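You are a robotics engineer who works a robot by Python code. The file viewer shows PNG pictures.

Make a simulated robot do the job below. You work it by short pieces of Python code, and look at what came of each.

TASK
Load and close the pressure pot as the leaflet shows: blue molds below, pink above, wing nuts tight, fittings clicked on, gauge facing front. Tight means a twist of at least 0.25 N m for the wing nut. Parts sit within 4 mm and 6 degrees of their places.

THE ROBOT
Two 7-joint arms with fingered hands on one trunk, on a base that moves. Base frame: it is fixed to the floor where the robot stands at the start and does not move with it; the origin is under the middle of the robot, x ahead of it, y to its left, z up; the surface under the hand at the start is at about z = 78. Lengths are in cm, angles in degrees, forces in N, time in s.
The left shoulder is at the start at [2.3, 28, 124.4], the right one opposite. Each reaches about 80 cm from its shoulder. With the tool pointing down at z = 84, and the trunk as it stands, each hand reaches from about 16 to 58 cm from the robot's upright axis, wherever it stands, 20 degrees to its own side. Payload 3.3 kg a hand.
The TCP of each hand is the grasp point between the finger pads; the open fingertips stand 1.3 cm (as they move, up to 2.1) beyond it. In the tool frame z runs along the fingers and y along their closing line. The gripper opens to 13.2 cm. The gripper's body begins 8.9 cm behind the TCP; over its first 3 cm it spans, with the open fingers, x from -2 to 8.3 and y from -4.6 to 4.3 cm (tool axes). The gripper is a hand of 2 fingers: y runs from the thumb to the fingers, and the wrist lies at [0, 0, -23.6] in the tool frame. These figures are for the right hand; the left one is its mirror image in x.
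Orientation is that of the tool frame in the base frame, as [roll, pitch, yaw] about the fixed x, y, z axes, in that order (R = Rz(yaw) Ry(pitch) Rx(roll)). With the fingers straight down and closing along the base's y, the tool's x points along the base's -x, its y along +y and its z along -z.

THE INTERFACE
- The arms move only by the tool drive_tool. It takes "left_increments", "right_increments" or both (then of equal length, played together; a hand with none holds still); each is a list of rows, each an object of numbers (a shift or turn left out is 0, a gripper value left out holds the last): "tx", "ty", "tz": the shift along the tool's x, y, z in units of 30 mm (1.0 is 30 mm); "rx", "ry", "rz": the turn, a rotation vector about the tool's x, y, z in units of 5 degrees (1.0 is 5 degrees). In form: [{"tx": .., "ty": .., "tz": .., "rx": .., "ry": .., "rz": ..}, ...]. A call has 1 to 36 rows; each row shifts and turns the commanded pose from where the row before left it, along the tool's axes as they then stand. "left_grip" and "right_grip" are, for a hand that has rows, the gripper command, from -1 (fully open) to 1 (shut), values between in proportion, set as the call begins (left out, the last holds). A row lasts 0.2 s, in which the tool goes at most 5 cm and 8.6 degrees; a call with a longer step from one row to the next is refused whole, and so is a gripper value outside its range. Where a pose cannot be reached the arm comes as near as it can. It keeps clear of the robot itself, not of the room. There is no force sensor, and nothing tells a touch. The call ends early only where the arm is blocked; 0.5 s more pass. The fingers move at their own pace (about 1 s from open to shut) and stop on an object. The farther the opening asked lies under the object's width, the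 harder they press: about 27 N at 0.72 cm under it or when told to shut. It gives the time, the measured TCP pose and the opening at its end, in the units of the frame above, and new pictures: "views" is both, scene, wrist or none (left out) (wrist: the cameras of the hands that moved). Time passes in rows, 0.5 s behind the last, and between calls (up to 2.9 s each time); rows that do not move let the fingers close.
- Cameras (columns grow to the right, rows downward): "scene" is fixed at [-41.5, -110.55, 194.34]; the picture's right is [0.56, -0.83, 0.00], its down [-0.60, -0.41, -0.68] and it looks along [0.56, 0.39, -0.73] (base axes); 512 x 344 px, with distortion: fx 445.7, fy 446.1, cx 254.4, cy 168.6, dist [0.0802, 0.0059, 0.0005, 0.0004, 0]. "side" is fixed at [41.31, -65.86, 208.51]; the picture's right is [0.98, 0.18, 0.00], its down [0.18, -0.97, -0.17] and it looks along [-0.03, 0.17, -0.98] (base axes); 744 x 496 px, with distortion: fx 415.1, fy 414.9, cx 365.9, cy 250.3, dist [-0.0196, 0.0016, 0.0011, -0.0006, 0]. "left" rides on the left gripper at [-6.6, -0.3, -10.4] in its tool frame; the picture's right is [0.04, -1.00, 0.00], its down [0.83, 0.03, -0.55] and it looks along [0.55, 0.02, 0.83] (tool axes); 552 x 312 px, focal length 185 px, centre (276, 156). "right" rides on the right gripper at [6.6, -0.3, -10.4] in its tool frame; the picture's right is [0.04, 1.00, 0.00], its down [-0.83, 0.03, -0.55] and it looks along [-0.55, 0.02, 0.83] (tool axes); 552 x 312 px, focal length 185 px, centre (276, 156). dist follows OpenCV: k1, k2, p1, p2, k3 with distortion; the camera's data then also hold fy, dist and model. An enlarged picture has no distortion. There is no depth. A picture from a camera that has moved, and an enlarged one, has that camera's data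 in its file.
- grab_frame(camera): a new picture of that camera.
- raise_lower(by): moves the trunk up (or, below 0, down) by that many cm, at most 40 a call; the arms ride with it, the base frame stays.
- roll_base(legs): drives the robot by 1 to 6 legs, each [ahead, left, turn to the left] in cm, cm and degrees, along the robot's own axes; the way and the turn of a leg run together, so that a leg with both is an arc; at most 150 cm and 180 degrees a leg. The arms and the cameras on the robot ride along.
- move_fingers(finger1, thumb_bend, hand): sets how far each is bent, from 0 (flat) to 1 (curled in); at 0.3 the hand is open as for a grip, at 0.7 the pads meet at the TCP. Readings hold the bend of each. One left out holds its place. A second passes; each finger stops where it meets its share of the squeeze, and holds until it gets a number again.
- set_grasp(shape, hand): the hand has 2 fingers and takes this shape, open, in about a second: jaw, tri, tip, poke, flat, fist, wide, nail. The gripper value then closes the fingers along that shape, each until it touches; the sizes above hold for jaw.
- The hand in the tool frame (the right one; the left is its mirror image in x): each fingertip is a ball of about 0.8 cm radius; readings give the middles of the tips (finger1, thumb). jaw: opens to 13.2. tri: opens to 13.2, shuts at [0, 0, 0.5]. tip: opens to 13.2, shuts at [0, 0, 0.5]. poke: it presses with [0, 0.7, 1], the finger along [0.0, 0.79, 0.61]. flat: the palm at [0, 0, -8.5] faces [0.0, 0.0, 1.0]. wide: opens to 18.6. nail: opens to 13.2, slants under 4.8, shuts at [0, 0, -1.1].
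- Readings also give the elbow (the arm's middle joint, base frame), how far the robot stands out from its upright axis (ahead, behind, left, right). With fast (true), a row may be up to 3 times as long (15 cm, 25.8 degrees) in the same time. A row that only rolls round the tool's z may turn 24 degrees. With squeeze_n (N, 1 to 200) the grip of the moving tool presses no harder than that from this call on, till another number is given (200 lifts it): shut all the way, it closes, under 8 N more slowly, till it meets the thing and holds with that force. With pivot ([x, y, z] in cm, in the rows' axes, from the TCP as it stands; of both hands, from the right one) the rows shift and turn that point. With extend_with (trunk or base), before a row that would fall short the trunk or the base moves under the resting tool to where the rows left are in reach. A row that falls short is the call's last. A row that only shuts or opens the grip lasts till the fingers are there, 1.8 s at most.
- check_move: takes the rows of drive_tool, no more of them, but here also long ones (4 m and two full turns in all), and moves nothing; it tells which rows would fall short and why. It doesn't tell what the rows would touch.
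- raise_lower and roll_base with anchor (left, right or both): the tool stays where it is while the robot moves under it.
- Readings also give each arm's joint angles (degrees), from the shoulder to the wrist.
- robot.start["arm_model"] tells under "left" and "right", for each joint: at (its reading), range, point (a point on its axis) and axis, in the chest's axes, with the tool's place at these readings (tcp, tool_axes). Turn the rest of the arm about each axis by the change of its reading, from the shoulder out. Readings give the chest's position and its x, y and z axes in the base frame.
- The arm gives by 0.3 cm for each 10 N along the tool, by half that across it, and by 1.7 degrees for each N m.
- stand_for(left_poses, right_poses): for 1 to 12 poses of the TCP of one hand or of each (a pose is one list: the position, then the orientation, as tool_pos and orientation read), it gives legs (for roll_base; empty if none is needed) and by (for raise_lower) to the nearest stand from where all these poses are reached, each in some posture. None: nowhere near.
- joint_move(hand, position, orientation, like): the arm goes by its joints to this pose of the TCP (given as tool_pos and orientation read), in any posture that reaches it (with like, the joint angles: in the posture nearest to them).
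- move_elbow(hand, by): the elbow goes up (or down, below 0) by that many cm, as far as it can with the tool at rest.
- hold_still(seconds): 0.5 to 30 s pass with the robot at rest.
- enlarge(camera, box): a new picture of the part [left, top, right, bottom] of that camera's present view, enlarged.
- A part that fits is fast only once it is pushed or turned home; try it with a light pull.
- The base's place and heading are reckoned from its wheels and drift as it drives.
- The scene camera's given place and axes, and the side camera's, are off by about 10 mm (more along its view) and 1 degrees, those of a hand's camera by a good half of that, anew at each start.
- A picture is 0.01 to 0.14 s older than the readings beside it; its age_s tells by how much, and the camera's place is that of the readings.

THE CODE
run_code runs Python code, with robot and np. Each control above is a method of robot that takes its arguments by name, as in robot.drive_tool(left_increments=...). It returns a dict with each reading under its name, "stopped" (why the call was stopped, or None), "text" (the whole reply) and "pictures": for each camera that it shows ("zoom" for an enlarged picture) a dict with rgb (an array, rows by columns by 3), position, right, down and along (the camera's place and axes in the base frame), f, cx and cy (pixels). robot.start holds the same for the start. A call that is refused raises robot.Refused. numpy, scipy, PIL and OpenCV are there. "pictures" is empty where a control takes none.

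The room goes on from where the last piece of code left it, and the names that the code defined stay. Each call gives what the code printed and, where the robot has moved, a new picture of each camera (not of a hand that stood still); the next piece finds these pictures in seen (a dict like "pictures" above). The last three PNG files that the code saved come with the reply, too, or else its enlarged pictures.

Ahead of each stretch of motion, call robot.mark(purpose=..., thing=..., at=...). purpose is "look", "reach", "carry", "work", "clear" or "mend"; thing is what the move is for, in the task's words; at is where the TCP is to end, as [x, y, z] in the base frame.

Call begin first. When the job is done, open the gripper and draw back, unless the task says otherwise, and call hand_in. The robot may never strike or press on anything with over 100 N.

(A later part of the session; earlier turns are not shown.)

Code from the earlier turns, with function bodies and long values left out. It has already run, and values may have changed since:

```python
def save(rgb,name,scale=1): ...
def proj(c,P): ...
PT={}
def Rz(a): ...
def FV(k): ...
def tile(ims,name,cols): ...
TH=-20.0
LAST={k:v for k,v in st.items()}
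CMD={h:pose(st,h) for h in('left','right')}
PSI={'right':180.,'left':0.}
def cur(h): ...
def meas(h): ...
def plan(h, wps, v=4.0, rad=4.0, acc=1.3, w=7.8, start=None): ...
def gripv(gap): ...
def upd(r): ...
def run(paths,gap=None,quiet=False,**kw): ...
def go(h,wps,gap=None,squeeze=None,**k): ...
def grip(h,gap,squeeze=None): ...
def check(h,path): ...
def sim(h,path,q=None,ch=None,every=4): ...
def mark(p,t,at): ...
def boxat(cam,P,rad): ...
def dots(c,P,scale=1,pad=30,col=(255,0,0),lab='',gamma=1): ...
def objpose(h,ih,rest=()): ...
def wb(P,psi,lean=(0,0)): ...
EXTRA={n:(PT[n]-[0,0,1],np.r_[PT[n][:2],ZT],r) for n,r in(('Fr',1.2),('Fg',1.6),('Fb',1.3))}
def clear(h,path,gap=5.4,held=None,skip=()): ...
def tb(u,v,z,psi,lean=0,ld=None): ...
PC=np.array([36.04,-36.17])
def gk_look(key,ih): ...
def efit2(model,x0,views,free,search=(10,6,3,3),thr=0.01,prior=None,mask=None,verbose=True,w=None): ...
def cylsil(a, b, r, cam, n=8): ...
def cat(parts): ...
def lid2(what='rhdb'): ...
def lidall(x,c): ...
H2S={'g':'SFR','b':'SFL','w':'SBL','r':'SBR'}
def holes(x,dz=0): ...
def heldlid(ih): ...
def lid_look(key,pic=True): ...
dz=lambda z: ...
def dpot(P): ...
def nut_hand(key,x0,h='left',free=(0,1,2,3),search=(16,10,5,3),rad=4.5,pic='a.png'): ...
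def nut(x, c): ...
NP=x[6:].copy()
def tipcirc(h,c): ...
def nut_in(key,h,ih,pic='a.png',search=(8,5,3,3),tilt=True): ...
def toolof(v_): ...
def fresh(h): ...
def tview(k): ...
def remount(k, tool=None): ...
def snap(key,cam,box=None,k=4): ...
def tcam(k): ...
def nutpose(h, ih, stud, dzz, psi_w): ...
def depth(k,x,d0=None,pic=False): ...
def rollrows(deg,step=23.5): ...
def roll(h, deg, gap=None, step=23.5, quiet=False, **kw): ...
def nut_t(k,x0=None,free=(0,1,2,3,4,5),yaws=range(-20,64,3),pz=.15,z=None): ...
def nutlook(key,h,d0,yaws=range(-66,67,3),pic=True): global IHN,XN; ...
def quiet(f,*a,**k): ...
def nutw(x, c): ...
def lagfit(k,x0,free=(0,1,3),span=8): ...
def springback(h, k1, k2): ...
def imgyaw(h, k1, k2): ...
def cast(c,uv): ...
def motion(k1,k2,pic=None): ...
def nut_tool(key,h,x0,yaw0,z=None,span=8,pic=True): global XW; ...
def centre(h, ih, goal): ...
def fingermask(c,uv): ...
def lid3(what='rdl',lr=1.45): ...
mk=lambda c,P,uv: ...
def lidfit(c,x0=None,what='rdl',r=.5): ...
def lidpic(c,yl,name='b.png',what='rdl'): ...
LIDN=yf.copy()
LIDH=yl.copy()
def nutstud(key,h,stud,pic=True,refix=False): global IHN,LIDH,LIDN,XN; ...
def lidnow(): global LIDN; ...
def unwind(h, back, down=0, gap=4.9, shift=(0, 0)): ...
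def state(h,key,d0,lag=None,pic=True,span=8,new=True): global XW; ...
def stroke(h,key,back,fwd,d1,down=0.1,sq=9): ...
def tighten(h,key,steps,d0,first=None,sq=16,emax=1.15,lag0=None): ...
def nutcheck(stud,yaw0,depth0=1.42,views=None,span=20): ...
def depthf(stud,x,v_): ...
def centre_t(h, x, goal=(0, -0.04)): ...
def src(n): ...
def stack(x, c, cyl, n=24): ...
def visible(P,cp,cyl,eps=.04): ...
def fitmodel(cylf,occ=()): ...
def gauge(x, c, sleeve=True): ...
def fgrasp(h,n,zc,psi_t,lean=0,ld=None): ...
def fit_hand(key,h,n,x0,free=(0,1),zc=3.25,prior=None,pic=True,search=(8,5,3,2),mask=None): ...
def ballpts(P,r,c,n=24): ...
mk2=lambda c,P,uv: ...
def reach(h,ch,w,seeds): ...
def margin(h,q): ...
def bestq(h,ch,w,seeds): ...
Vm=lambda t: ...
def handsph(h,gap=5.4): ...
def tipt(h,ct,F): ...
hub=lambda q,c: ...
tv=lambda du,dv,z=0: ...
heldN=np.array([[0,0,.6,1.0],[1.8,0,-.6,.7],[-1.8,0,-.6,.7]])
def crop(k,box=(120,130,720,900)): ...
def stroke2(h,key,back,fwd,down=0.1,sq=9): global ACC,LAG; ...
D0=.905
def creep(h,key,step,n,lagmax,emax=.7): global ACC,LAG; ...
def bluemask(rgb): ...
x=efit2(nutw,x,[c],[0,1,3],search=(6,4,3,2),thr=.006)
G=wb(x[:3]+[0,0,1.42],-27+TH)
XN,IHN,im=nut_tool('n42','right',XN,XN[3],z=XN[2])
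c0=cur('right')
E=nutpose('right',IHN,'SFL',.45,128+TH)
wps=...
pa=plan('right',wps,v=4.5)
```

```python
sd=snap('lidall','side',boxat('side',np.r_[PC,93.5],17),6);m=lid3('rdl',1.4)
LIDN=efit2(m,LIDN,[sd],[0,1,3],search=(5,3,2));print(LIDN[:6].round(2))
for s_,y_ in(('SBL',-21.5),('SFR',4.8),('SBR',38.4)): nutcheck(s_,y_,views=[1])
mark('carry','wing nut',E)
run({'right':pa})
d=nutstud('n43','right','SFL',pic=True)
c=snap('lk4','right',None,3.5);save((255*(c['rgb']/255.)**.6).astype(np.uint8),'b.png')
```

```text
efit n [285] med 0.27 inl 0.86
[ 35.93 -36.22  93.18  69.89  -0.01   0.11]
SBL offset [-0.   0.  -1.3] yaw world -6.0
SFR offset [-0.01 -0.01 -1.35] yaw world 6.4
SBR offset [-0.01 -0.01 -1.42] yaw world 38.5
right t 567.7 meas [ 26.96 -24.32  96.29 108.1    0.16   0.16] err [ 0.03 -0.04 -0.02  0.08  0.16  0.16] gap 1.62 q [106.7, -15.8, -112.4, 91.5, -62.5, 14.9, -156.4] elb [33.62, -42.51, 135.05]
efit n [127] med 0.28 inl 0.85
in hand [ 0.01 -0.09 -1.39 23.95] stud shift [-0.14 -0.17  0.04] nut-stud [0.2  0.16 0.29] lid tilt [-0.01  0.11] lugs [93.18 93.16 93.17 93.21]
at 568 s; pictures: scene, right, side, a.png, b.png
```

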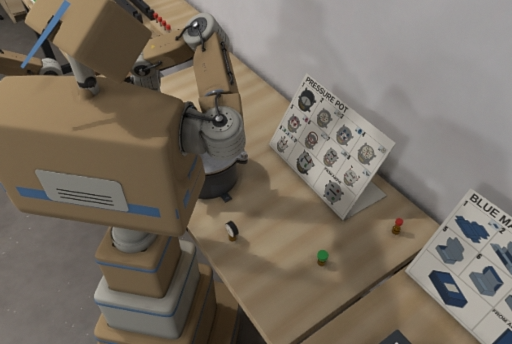

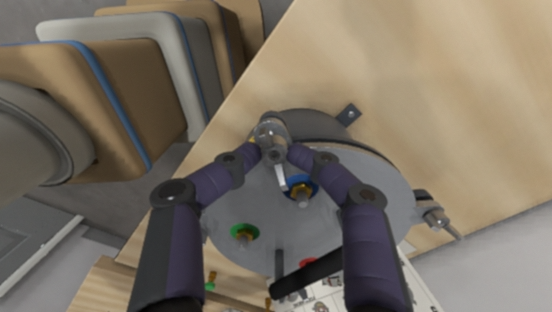

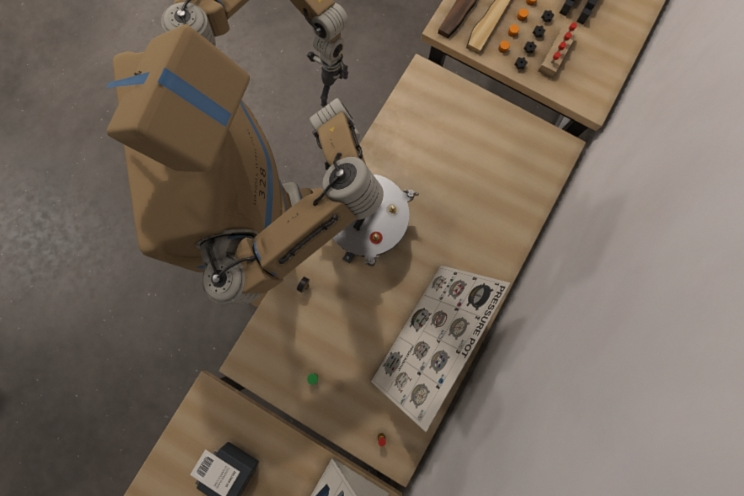

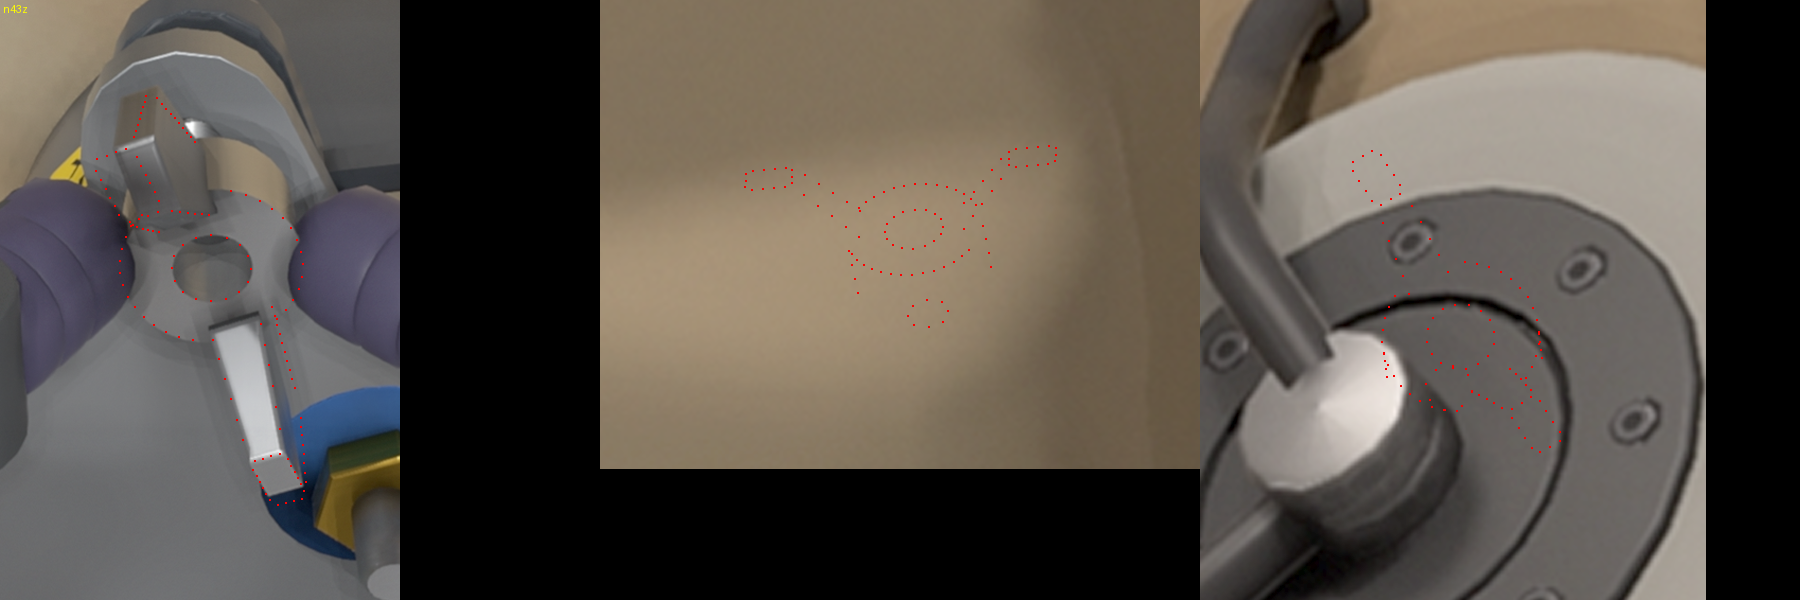

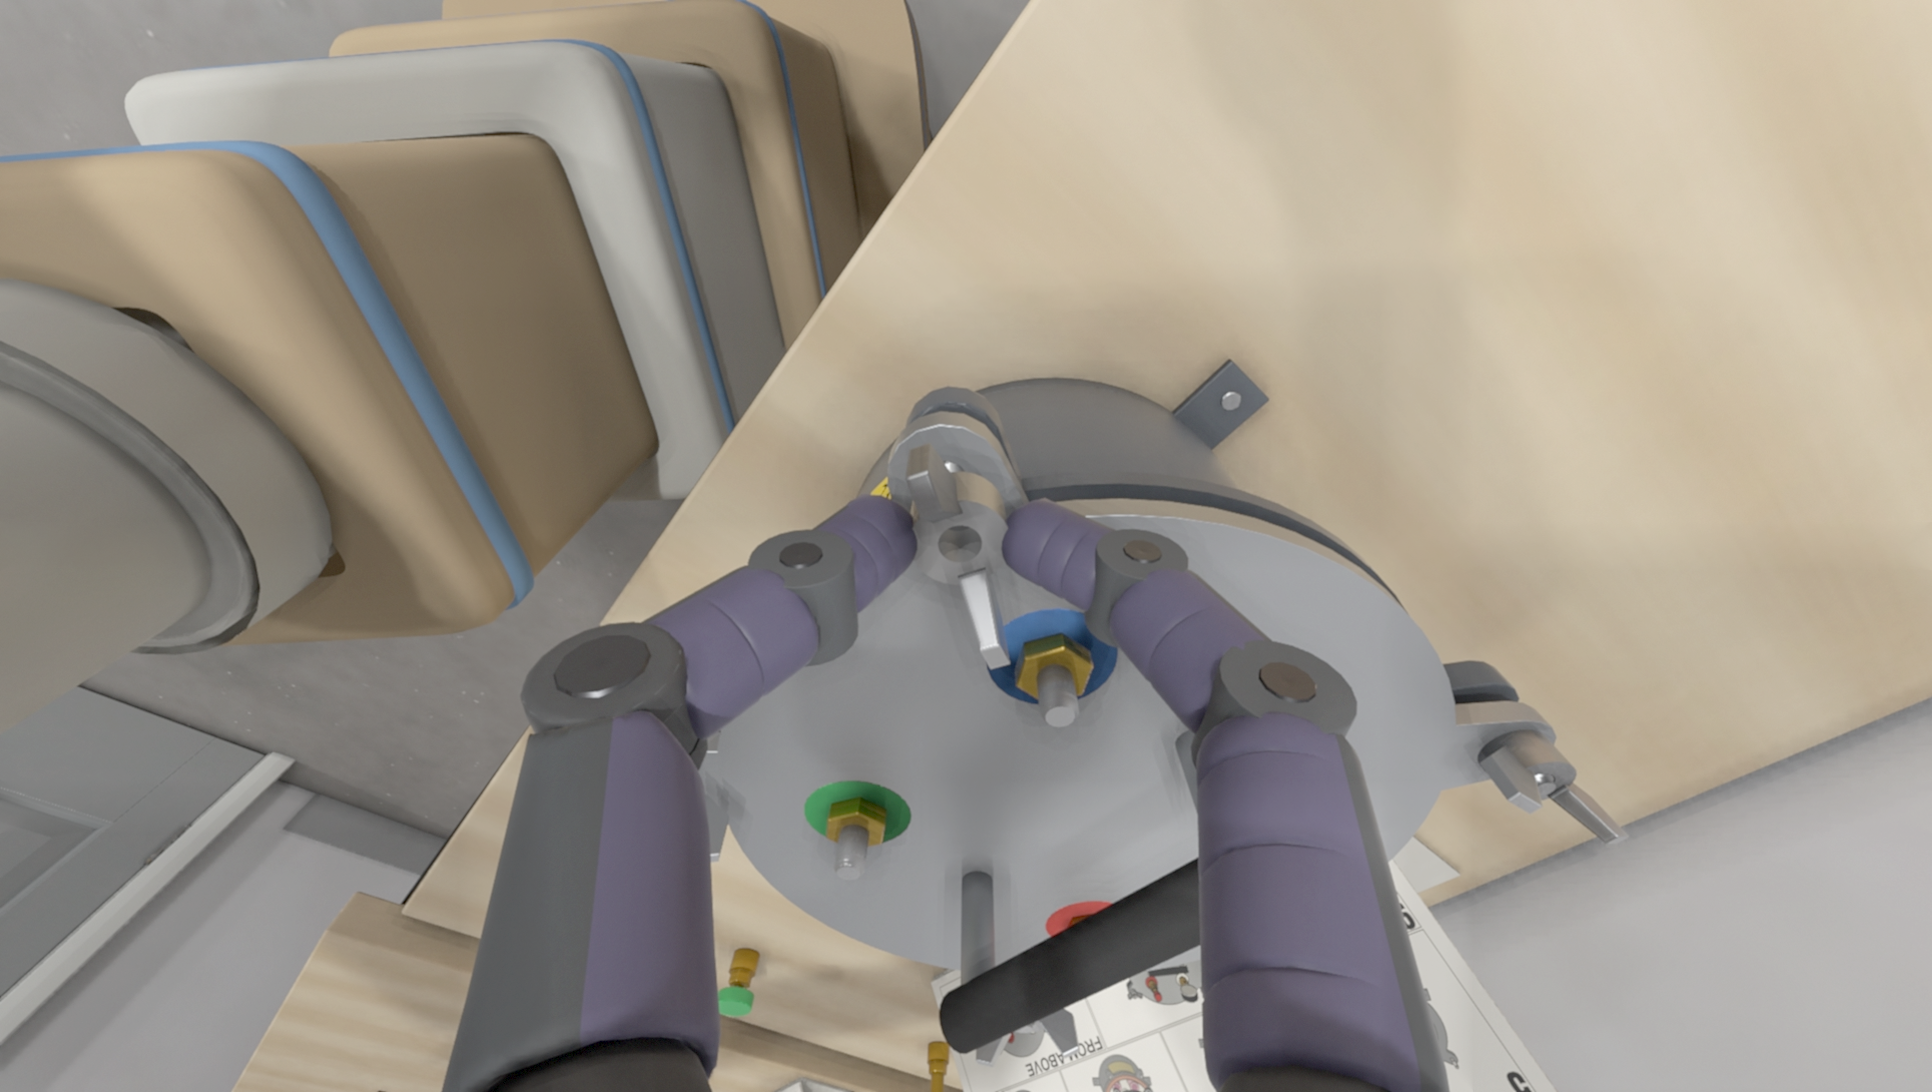

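```python
XN[2]=-1.30;XN[3]=20
XN,IHN,im=nut_tool('n43y','right',XN,20,z=-1.30,span=3)
d=objpose('right',IHN,NP)[:3]-PT['SFL']-(holes(LIDH)[1]-holes(LIDN)[1]);print(d,H2S)
w=cur('right');run({'right':np.array([w+np.r_[-d[0],-d[1],-.1,0,0,0]])})
d=nutstud('n44','right','SFL',pic=False)
c=FV('n44');m=lid3('rdl',1.4);P=m(LIDH,c)[0];P=P[~fingermask(c,proj(c,P))]
cz,F=tcam('n44z');tile([dots(c,P[np.linalg.norm(P-PT['SFL'],axis=1)<12],900,pad=10,gamma=.8),dots(cz,nutw(XN,cz)[0],700,pad=120,gamma=.8)],'a.png',2)
```

```text
n43y in hand [-0.02 -0.08 -1.36 22.44]
[0.19792004 0.18402583 0.31498298] {'g': 'SFR', 'b': 'SFL', 'w': 'SBL', 'r': 'SBR'}
right t 568.4 meas [ 26.7  -24.4   96.16 108.1    0.16   0.16] err [-0.03  0.06 -0.05  0.08  0.16  0.16] gap 1.62 q [106.7, -15.7, -112.2, 92.3, -62.6, 14.5, -155.8] elb [33.49, -42.33, 134.94]
efit n [142] med 0.28 inl 0.77
in hand [ 0.01 -0.07 -1.38 21.85] stud shift [-0.2  -0.09 -0.03] nut-stud [0.01 0.01 0.23] lid tilt [-0.01  0.11] lugs [93.18 93.16 93.17 93.21]
at 568 s; pictures: scene, side, a.png
```

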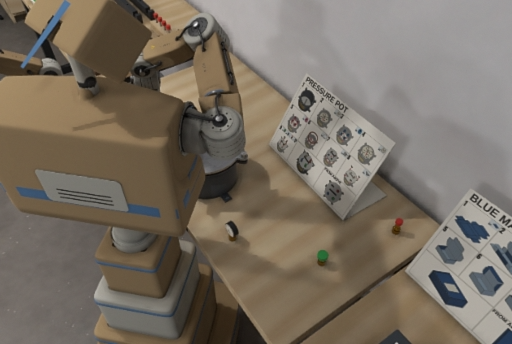

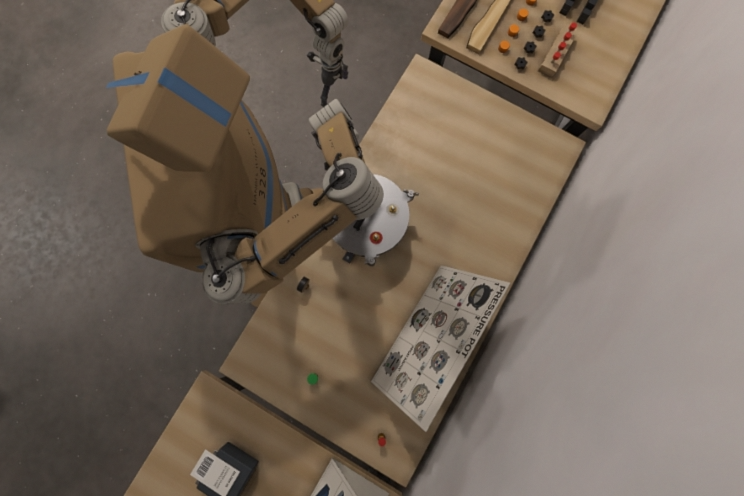

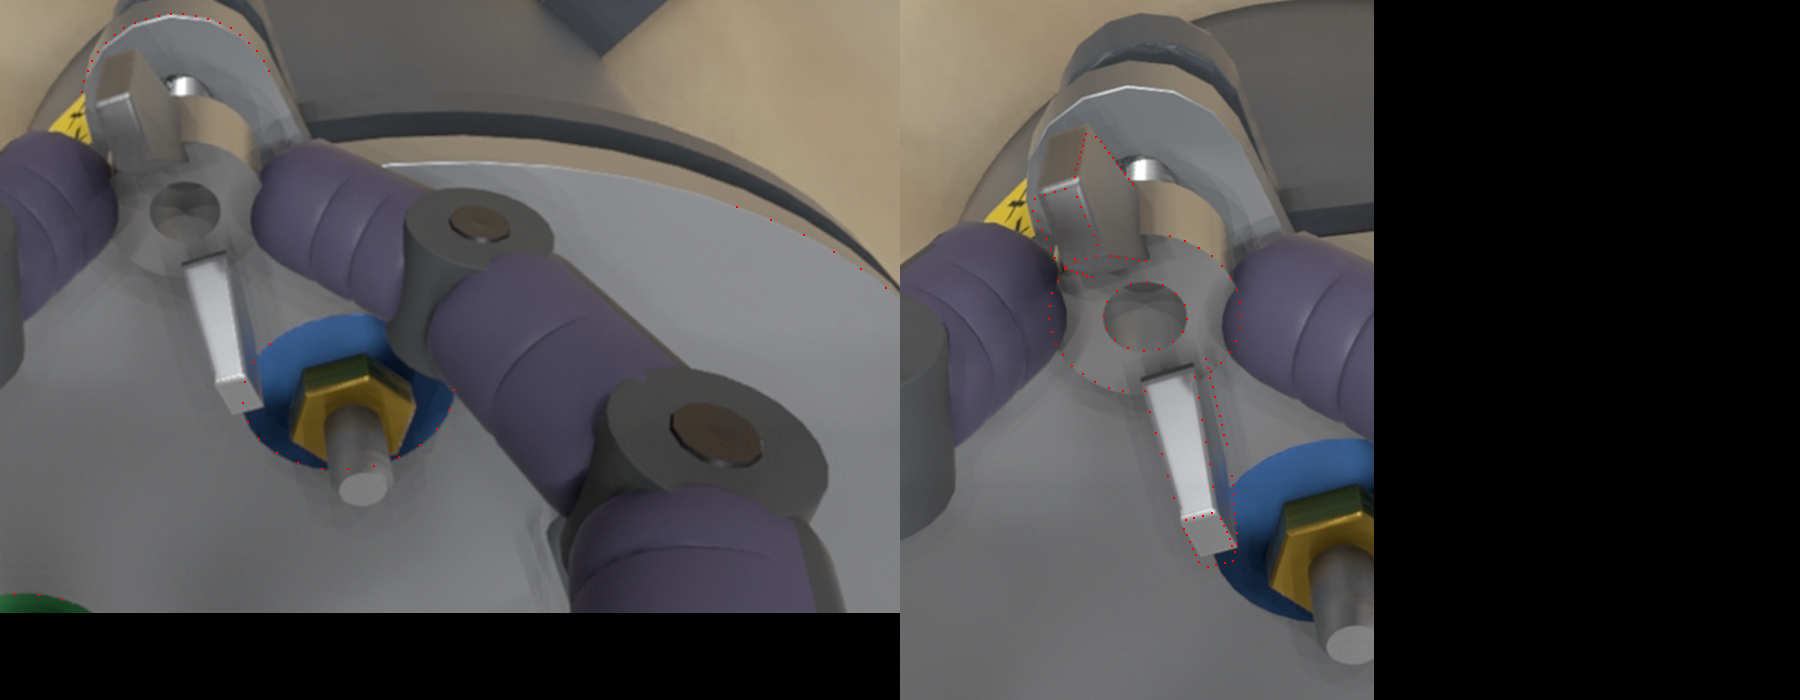

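```python
mark('work','wing nut',cur('right')+dz(-1.7))
w=cur('right');run({'right':np.array([w+dz(-.4),w+dz(-.85),w+dz(-1.24)])})
XW=XN.copy();dd,lag,e=state('right','n45',.9,20)
```

```text
right t 569.5 meas [ 26.81 -24.43  94.98 108.1    0.16   0.16] err [0.08 0.03 0.01 0.08 0.16 0.16] gap 1.58 q [105.1, -16.1, -113.5, 91.6, -61.8, 13.2, -156.1] elb [33.45, -42.18, 134.09]
n45 hand 108.1 give 0.08 lag 21.1 nut 129.2 depth 0.916 xy [-0.04 -0.06] gap 1.58 z 94.98 q7 -156.1
at 570 s; pictures: scene, right, side, a.png
```

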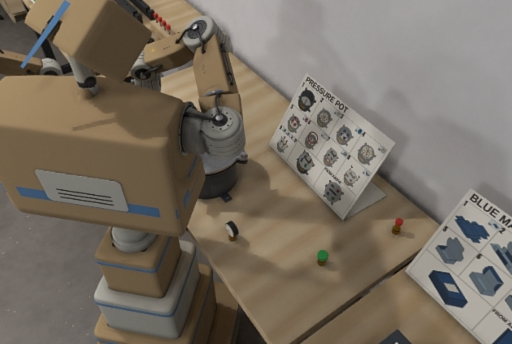

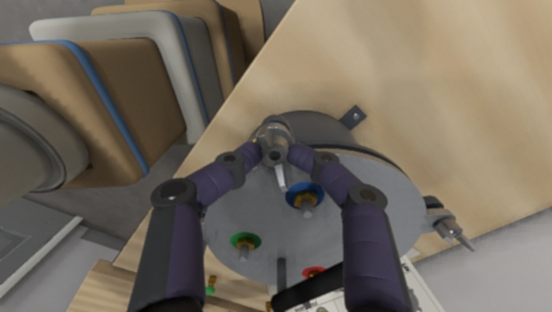

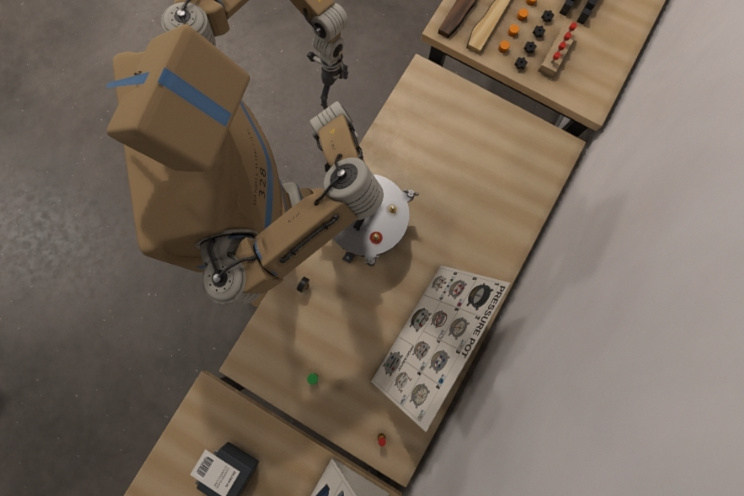

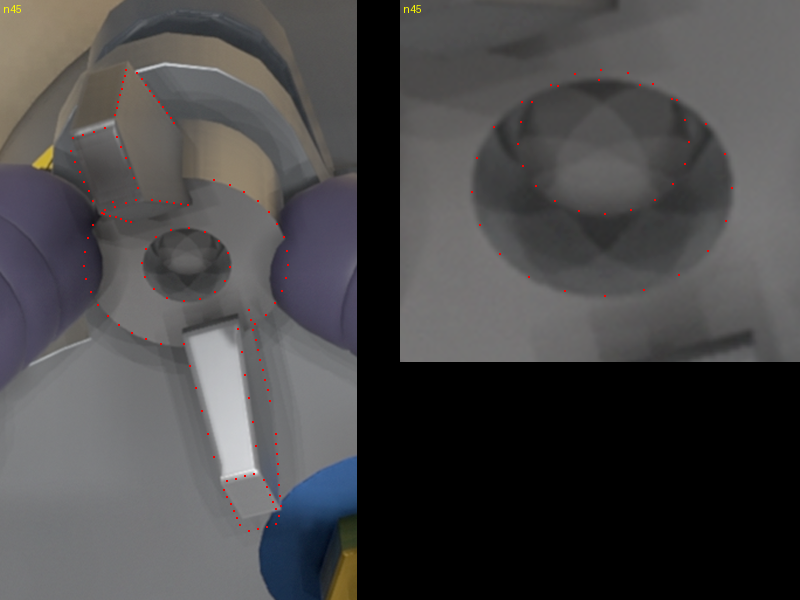

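```python
NUT0=108.1+21.1
r=robot.check_move(right_increments=rollrows(320,23.5));print(r['text'][:200])
assert 'every row' in r['text']
r=robot.drive_tool(right_increments=rollrows(320,23.5),right_grip=gripv(1.25),squeeze_n=10);upd(r);p,R=CMD['right'];CMD['right']=(p,R@Rz(320));PSI['right']-=320;print(r['stopped'])
dd,lag,e=state('right','n46',1.01)
ACC=NUT0-(meas('right')[3]+lag);LAG=lag;print('turned',ACC)
```

```text
every row is in reach
right fingertips at the last pose, as now bent (base frame): [[27.5, -23.2, 94.4], [25.8, -25.9, 94.5]]
None
n46 hand -212.0 give -0.02 lag 26.8 nut -185.2 depth 1.025 xy [ 0.05 -0.05] gap 1.51 z 94.97 q7 159.4
turned 314.42866143917047
at 573 s; pictures: scene, right, side, a.png
```

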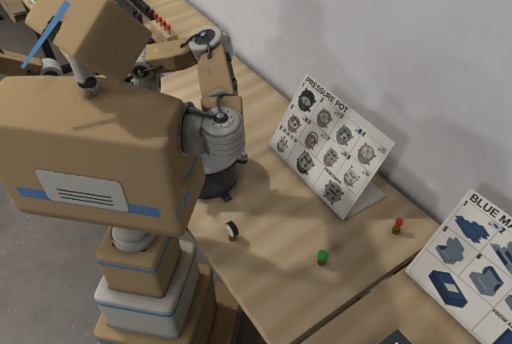

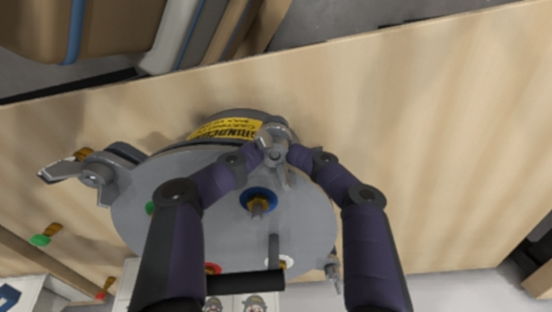

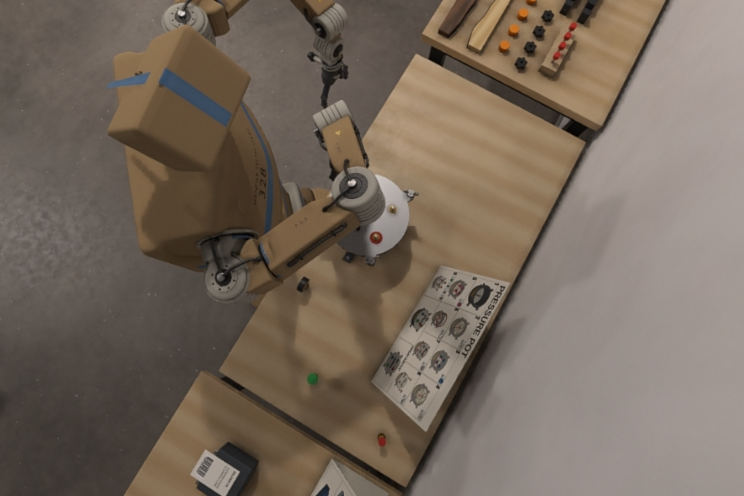

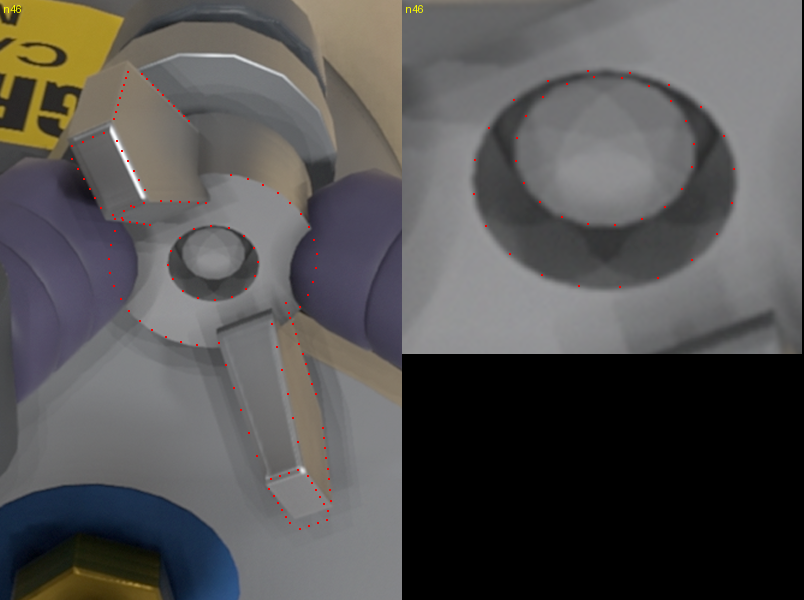

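```python
def stroke2(h,key,back,fwd,down=0.1,sq=10,gap=1.25):
    global ACC,LAG
    l0=(LAG-back+90)%180-90;assert abs(l0)<=64,l0
    unwind(h,back,down);roll(h,fwd,gap=gap,squeeze_n=sq,quiet=True)
    dd,LAG,e=state(h,key,D0+(ACC+fwd-10)/360*.125);ACC+=fwd-(LAG-l0)
    print('  regrip lag %.1f, total %.0f, expected depth %.3f'%(l0,ACC,D0+ACC/360*.125));return dd,LAG,e
D0=.905
dd,lag,e=stroke2('right','n47',326,329,down=.15)
assert abs(dd-(D0+ACC/360*.125))<.03 and 50<lag<60 and max(abs(XW[:2]))<.16
stroke2('right','n48',round(lag+231),round(lag+232),down=.1)
```

```text
n47 hand -214.8 give 0.18 lag 54.7 nut -160.1 depth 1.133 xy [-0.04  0.01] gap 1.78 z 94.64 q7 161.6
  regrip lag 60.8, total 649, expected depth 1.131
n48 hand -216.0 give -0.02 lag -27.1 nut -243.1 depth 1.222 xy [0.1  0.02] gap 1.51 z 94.76 q7 162.6
  regrip lag -51.3, total 912, expected depth 1.222
at 591 s; pictures: scene, right, side, a.png
```

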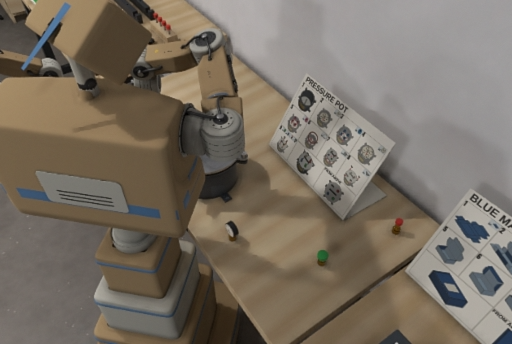

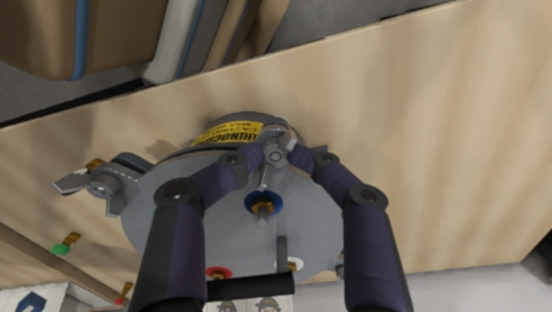

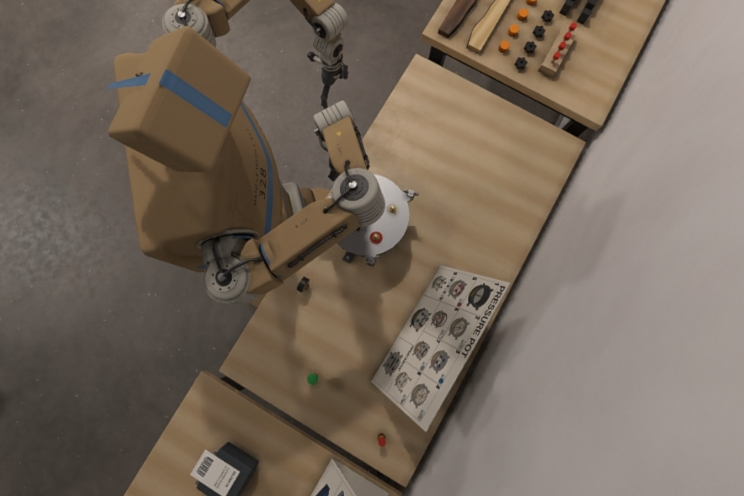

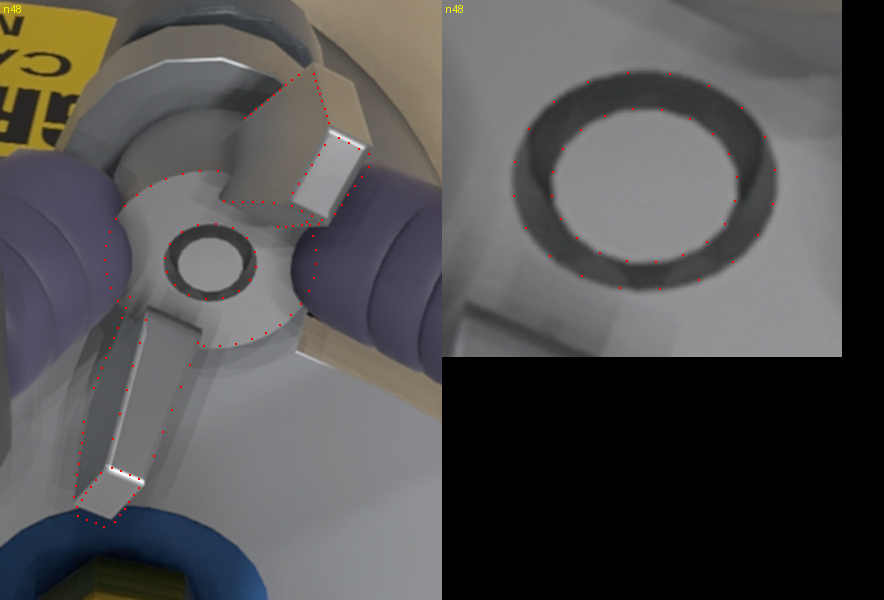

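```python
dd,lag,e=stroke2('right','n49',322,322,down=.12,sq=11)
assert abs(dd-(D0+ACC/360*.125))<.03 and max(abs(XW[:2]))<.18 and lag<28
B=round(min(327,lag+305));stroke2('right','n4a',B,round(1395-ACC),down=0.0,sq=11)
```

```text
n49 hand -216.1 give -0.12 lag 20.7 nut -195.4 depth 1.331 xy [-0.02  0.04] gap 1.82 z 94.45 q7 162.2
  regrip lag 10.9, total 1224, expected depth 1.330
n4a hand -61.4 give -0.42 lag 57.2 nut -4.2 depth 1.374 xy [0.01 0.01] gap 1.42 z 94.47 q7 9.6
  regrip lag 54.7, total 1393, expected depth 1.389
at 608 s; pictures: scene, right, side, a.png
```

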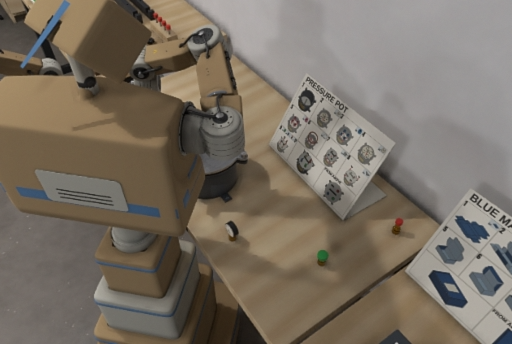

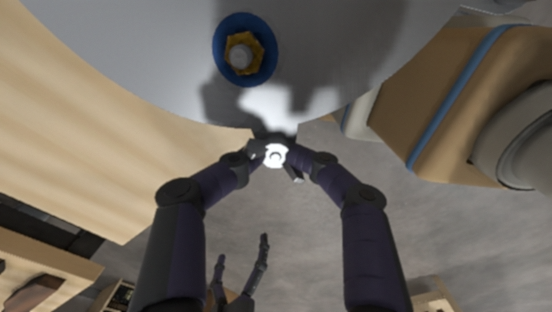

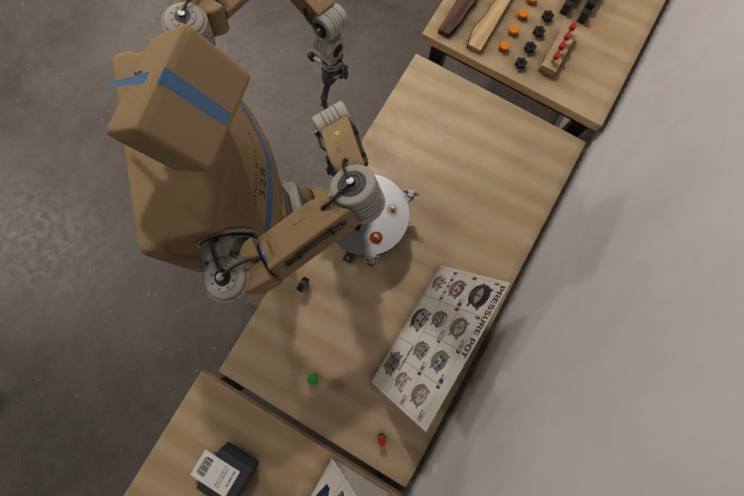

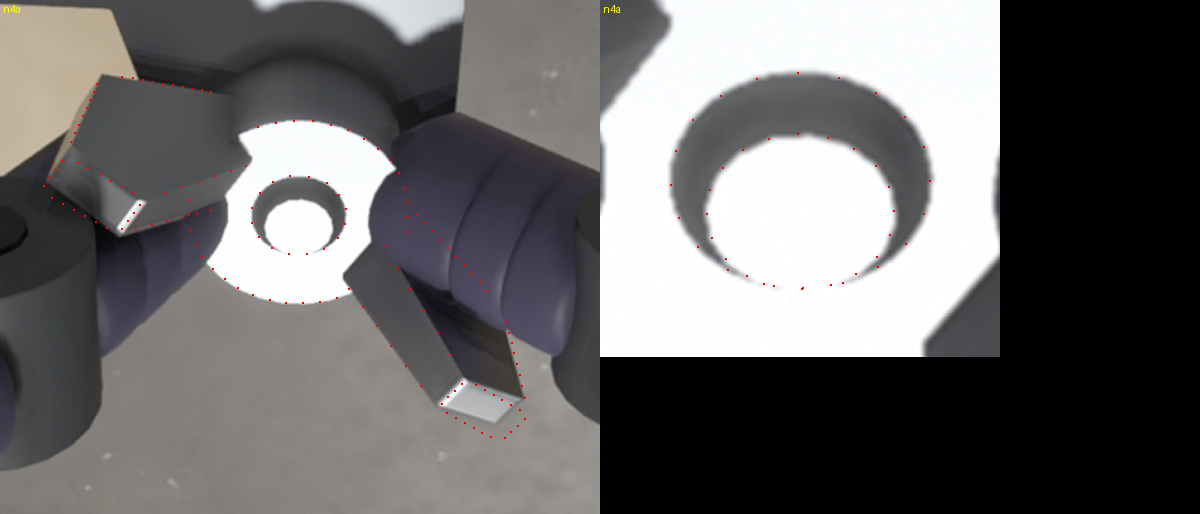

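```python
c=snap('lk5','right',None,3.5);save(np.clip(255*(c['rgb']/200.)**.6,0,255).astype(np.uint8),'a.png')
```

```text
at 608 s; pictures: a.png
```

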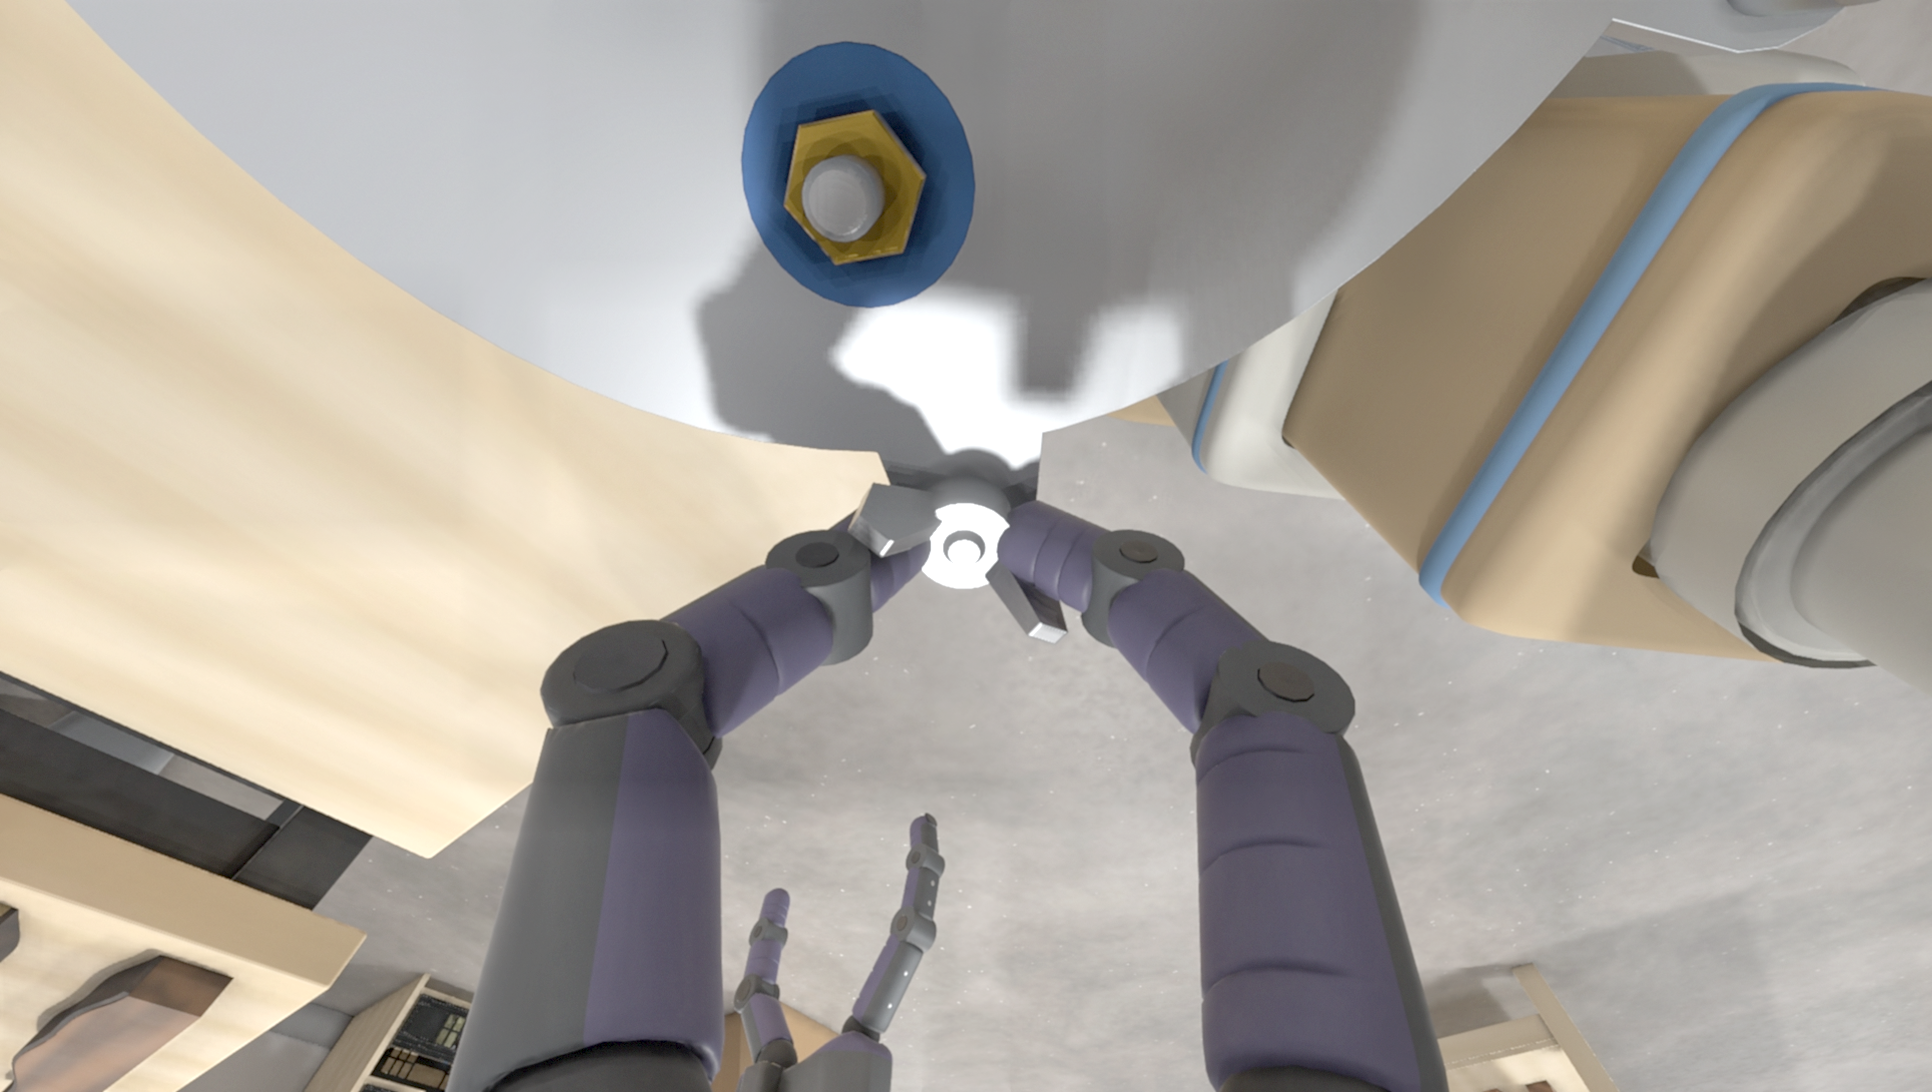

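```python
def creep(h,key,step,n,lagmax,emax=.7,wide=False):
    global ACC,LAG
    for i in range(n):
        roll(h,step,quiet=True);l0=LAG;dd,LAG,e=state(h,key+str(i),min(1.405,D0+(ACC+step)/360*.125),LAG+step/2,span=step/2+3);ACC+=step-(LAG-l0);print('   total %.1f'%ACC)
        if wide: snap(key+str(i)+'w',h,None,3.5)
        if LAG>lagmax or e>emax: return True
    return False
creep('right','n4b',10,8,60.5,emax=.35,wide=True)
```

```text
n4b0 hand -70.9 give 0.08 lag 58.0 nut -12.9 depth 1.380 xy [0.   0.01] gap 1.7 z 94.43 q7 18.1
   total 1402.2
n4b1 hand -80.7 give 0.28 lag 58.0 nut -22.7 depth 1.381 xy [0.01 0.05] gap 1.6 z 94.45 q7 29.0
   total 1412.2
n4b2 hand -90.9 give 0.08 lag 58.3 nut -32.6 depth 1.386 xy [0.   0.03] gap 1.5 z 94.47 q7 38.2
   total 1421.9
n4b3 hand -100.6 give 0.38 lag 58.9 nut -41.7 depth 1.391 xy [-0.01  0.03] gap 1.45 z 94.48 q7 49.4
   total 1431.3
at 612 s; pictures: scene, right, side, a.png
```

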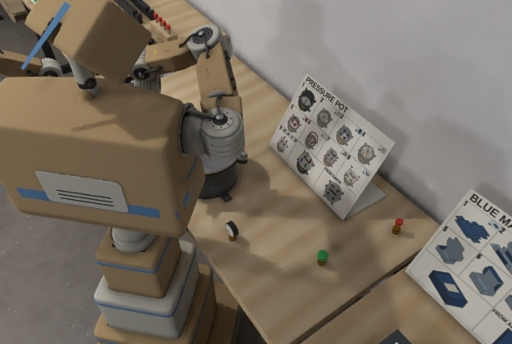

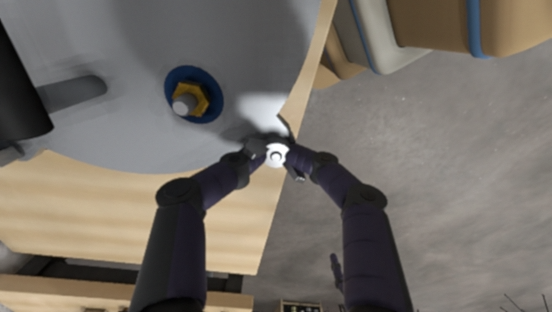

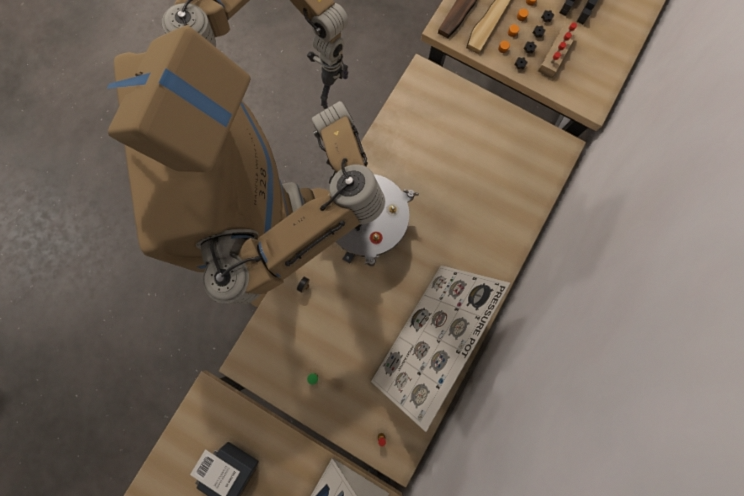

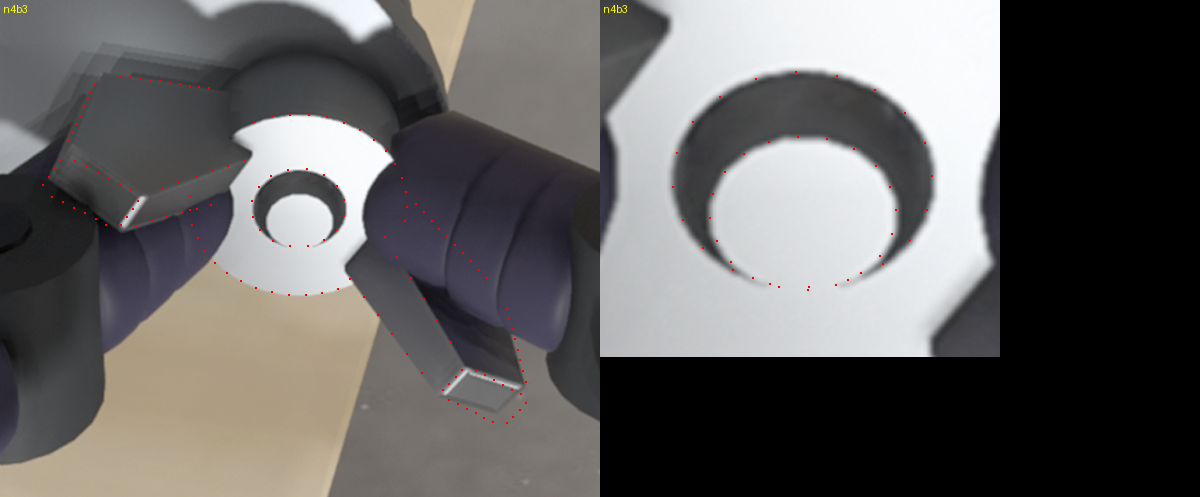

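```python
creep('right','n4c',6,14,65.5,emax=.75,wide=True)
```

```text
n4c0 hand -106.9 give 0.08 lag 58.6 nut -48.3 depth 1.395 xy [-0.01  0.01] gap 1.46 z 94.46 q7 55.0
   total 1437.6
n4c1 hand -112.7 give 0.28 lag 55.5 nut -57.2 depth 1.392 xy [-0.01 -0.  ] gap 1.36 z 94.46 q7 60.7
   total 1446.7
n4c2 hand -118.7 give 0.28 lag 51.8 nut -66.9 depth 1.402 xy [-0.03  0.04] gap 1.24 z 94.52 q7 67.4
   total 1456.4
n4c3 hand -124.8 give 0.18 lag 49.8 nut -75.0 depth 1.400 xy [-0.01  0.07] gap 1.25 z 94.49 q7 72.8
   total 1464.4
n4c4 hand -130.7 give 0.28 lag 52.6 nut -78.1 depth 1.406 xy [0.03 0.06] gap 1.12 z 94.48 q7 78.7
   total 1467.6
n4c5 hand -136.7 give 0.28 lag 54.9 nut -81.8 depth 1.400 xy [-0.06  0.07] gap 1.12 z 94.51 q7 84.9
   total 1471.3
n4c6 hand -142.9 give 0.08 lag 56.7 nut -86.2 depth 1.405 xy [-0.01  0.07] gap 1.11 z 94.52 q7 90.3
   total 1475.5
n4c7 hand -149.1 give -0.12 lag 57.3 nut -91.8 depth 1.403 xy [0.09 0.06] gap 1.12 z 94.61 q7 97.1
   total 1480.9
n4c8 hand -154.8 give 0.18 lag 57.3 nut -97.5 depth 1.405 xy [0.08 0.11] gap 1.02 z 94.64 q7 102.2
   total 1486.9
n4c9 hand -160.9 give 0.08 lag 59.4 nut -101.5 depth 1.408 xy [0.03 0.02] gap 1.12 z 94.63 q7 109.6
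   total 1490.8
n4c10 hand -166.6 give 0.38 lag 60.2 nut -106.4 depth 1.405 xy [0.02 0.06] gap 1.17 z 94.62 q7 114.6
   total 1496.0
n4c11 hand -173.0 give -0.02 lag 62.7 nut -110.3 depth 1.415 xy [0.05 0.06] gap 1.12 z 94.61 q7 120.8
   total 1499.5
n4c12 hand -178.8 give 0.18 lag 62.4 nut -116.4 depth 1.414 xy [0.05 0.1 ] gap 1.14 z 94.59 q7 126.9
   total 1505.8
n4c13 hand -184.7 give 0.28 lag 62.2 nut -122.5 depth 1.418 xy [0.05 0.07] gap 1.13 z 94.62 q7 132.5
   total 1512.0
at 646 s; pictures: scene, right, side, a.png
```

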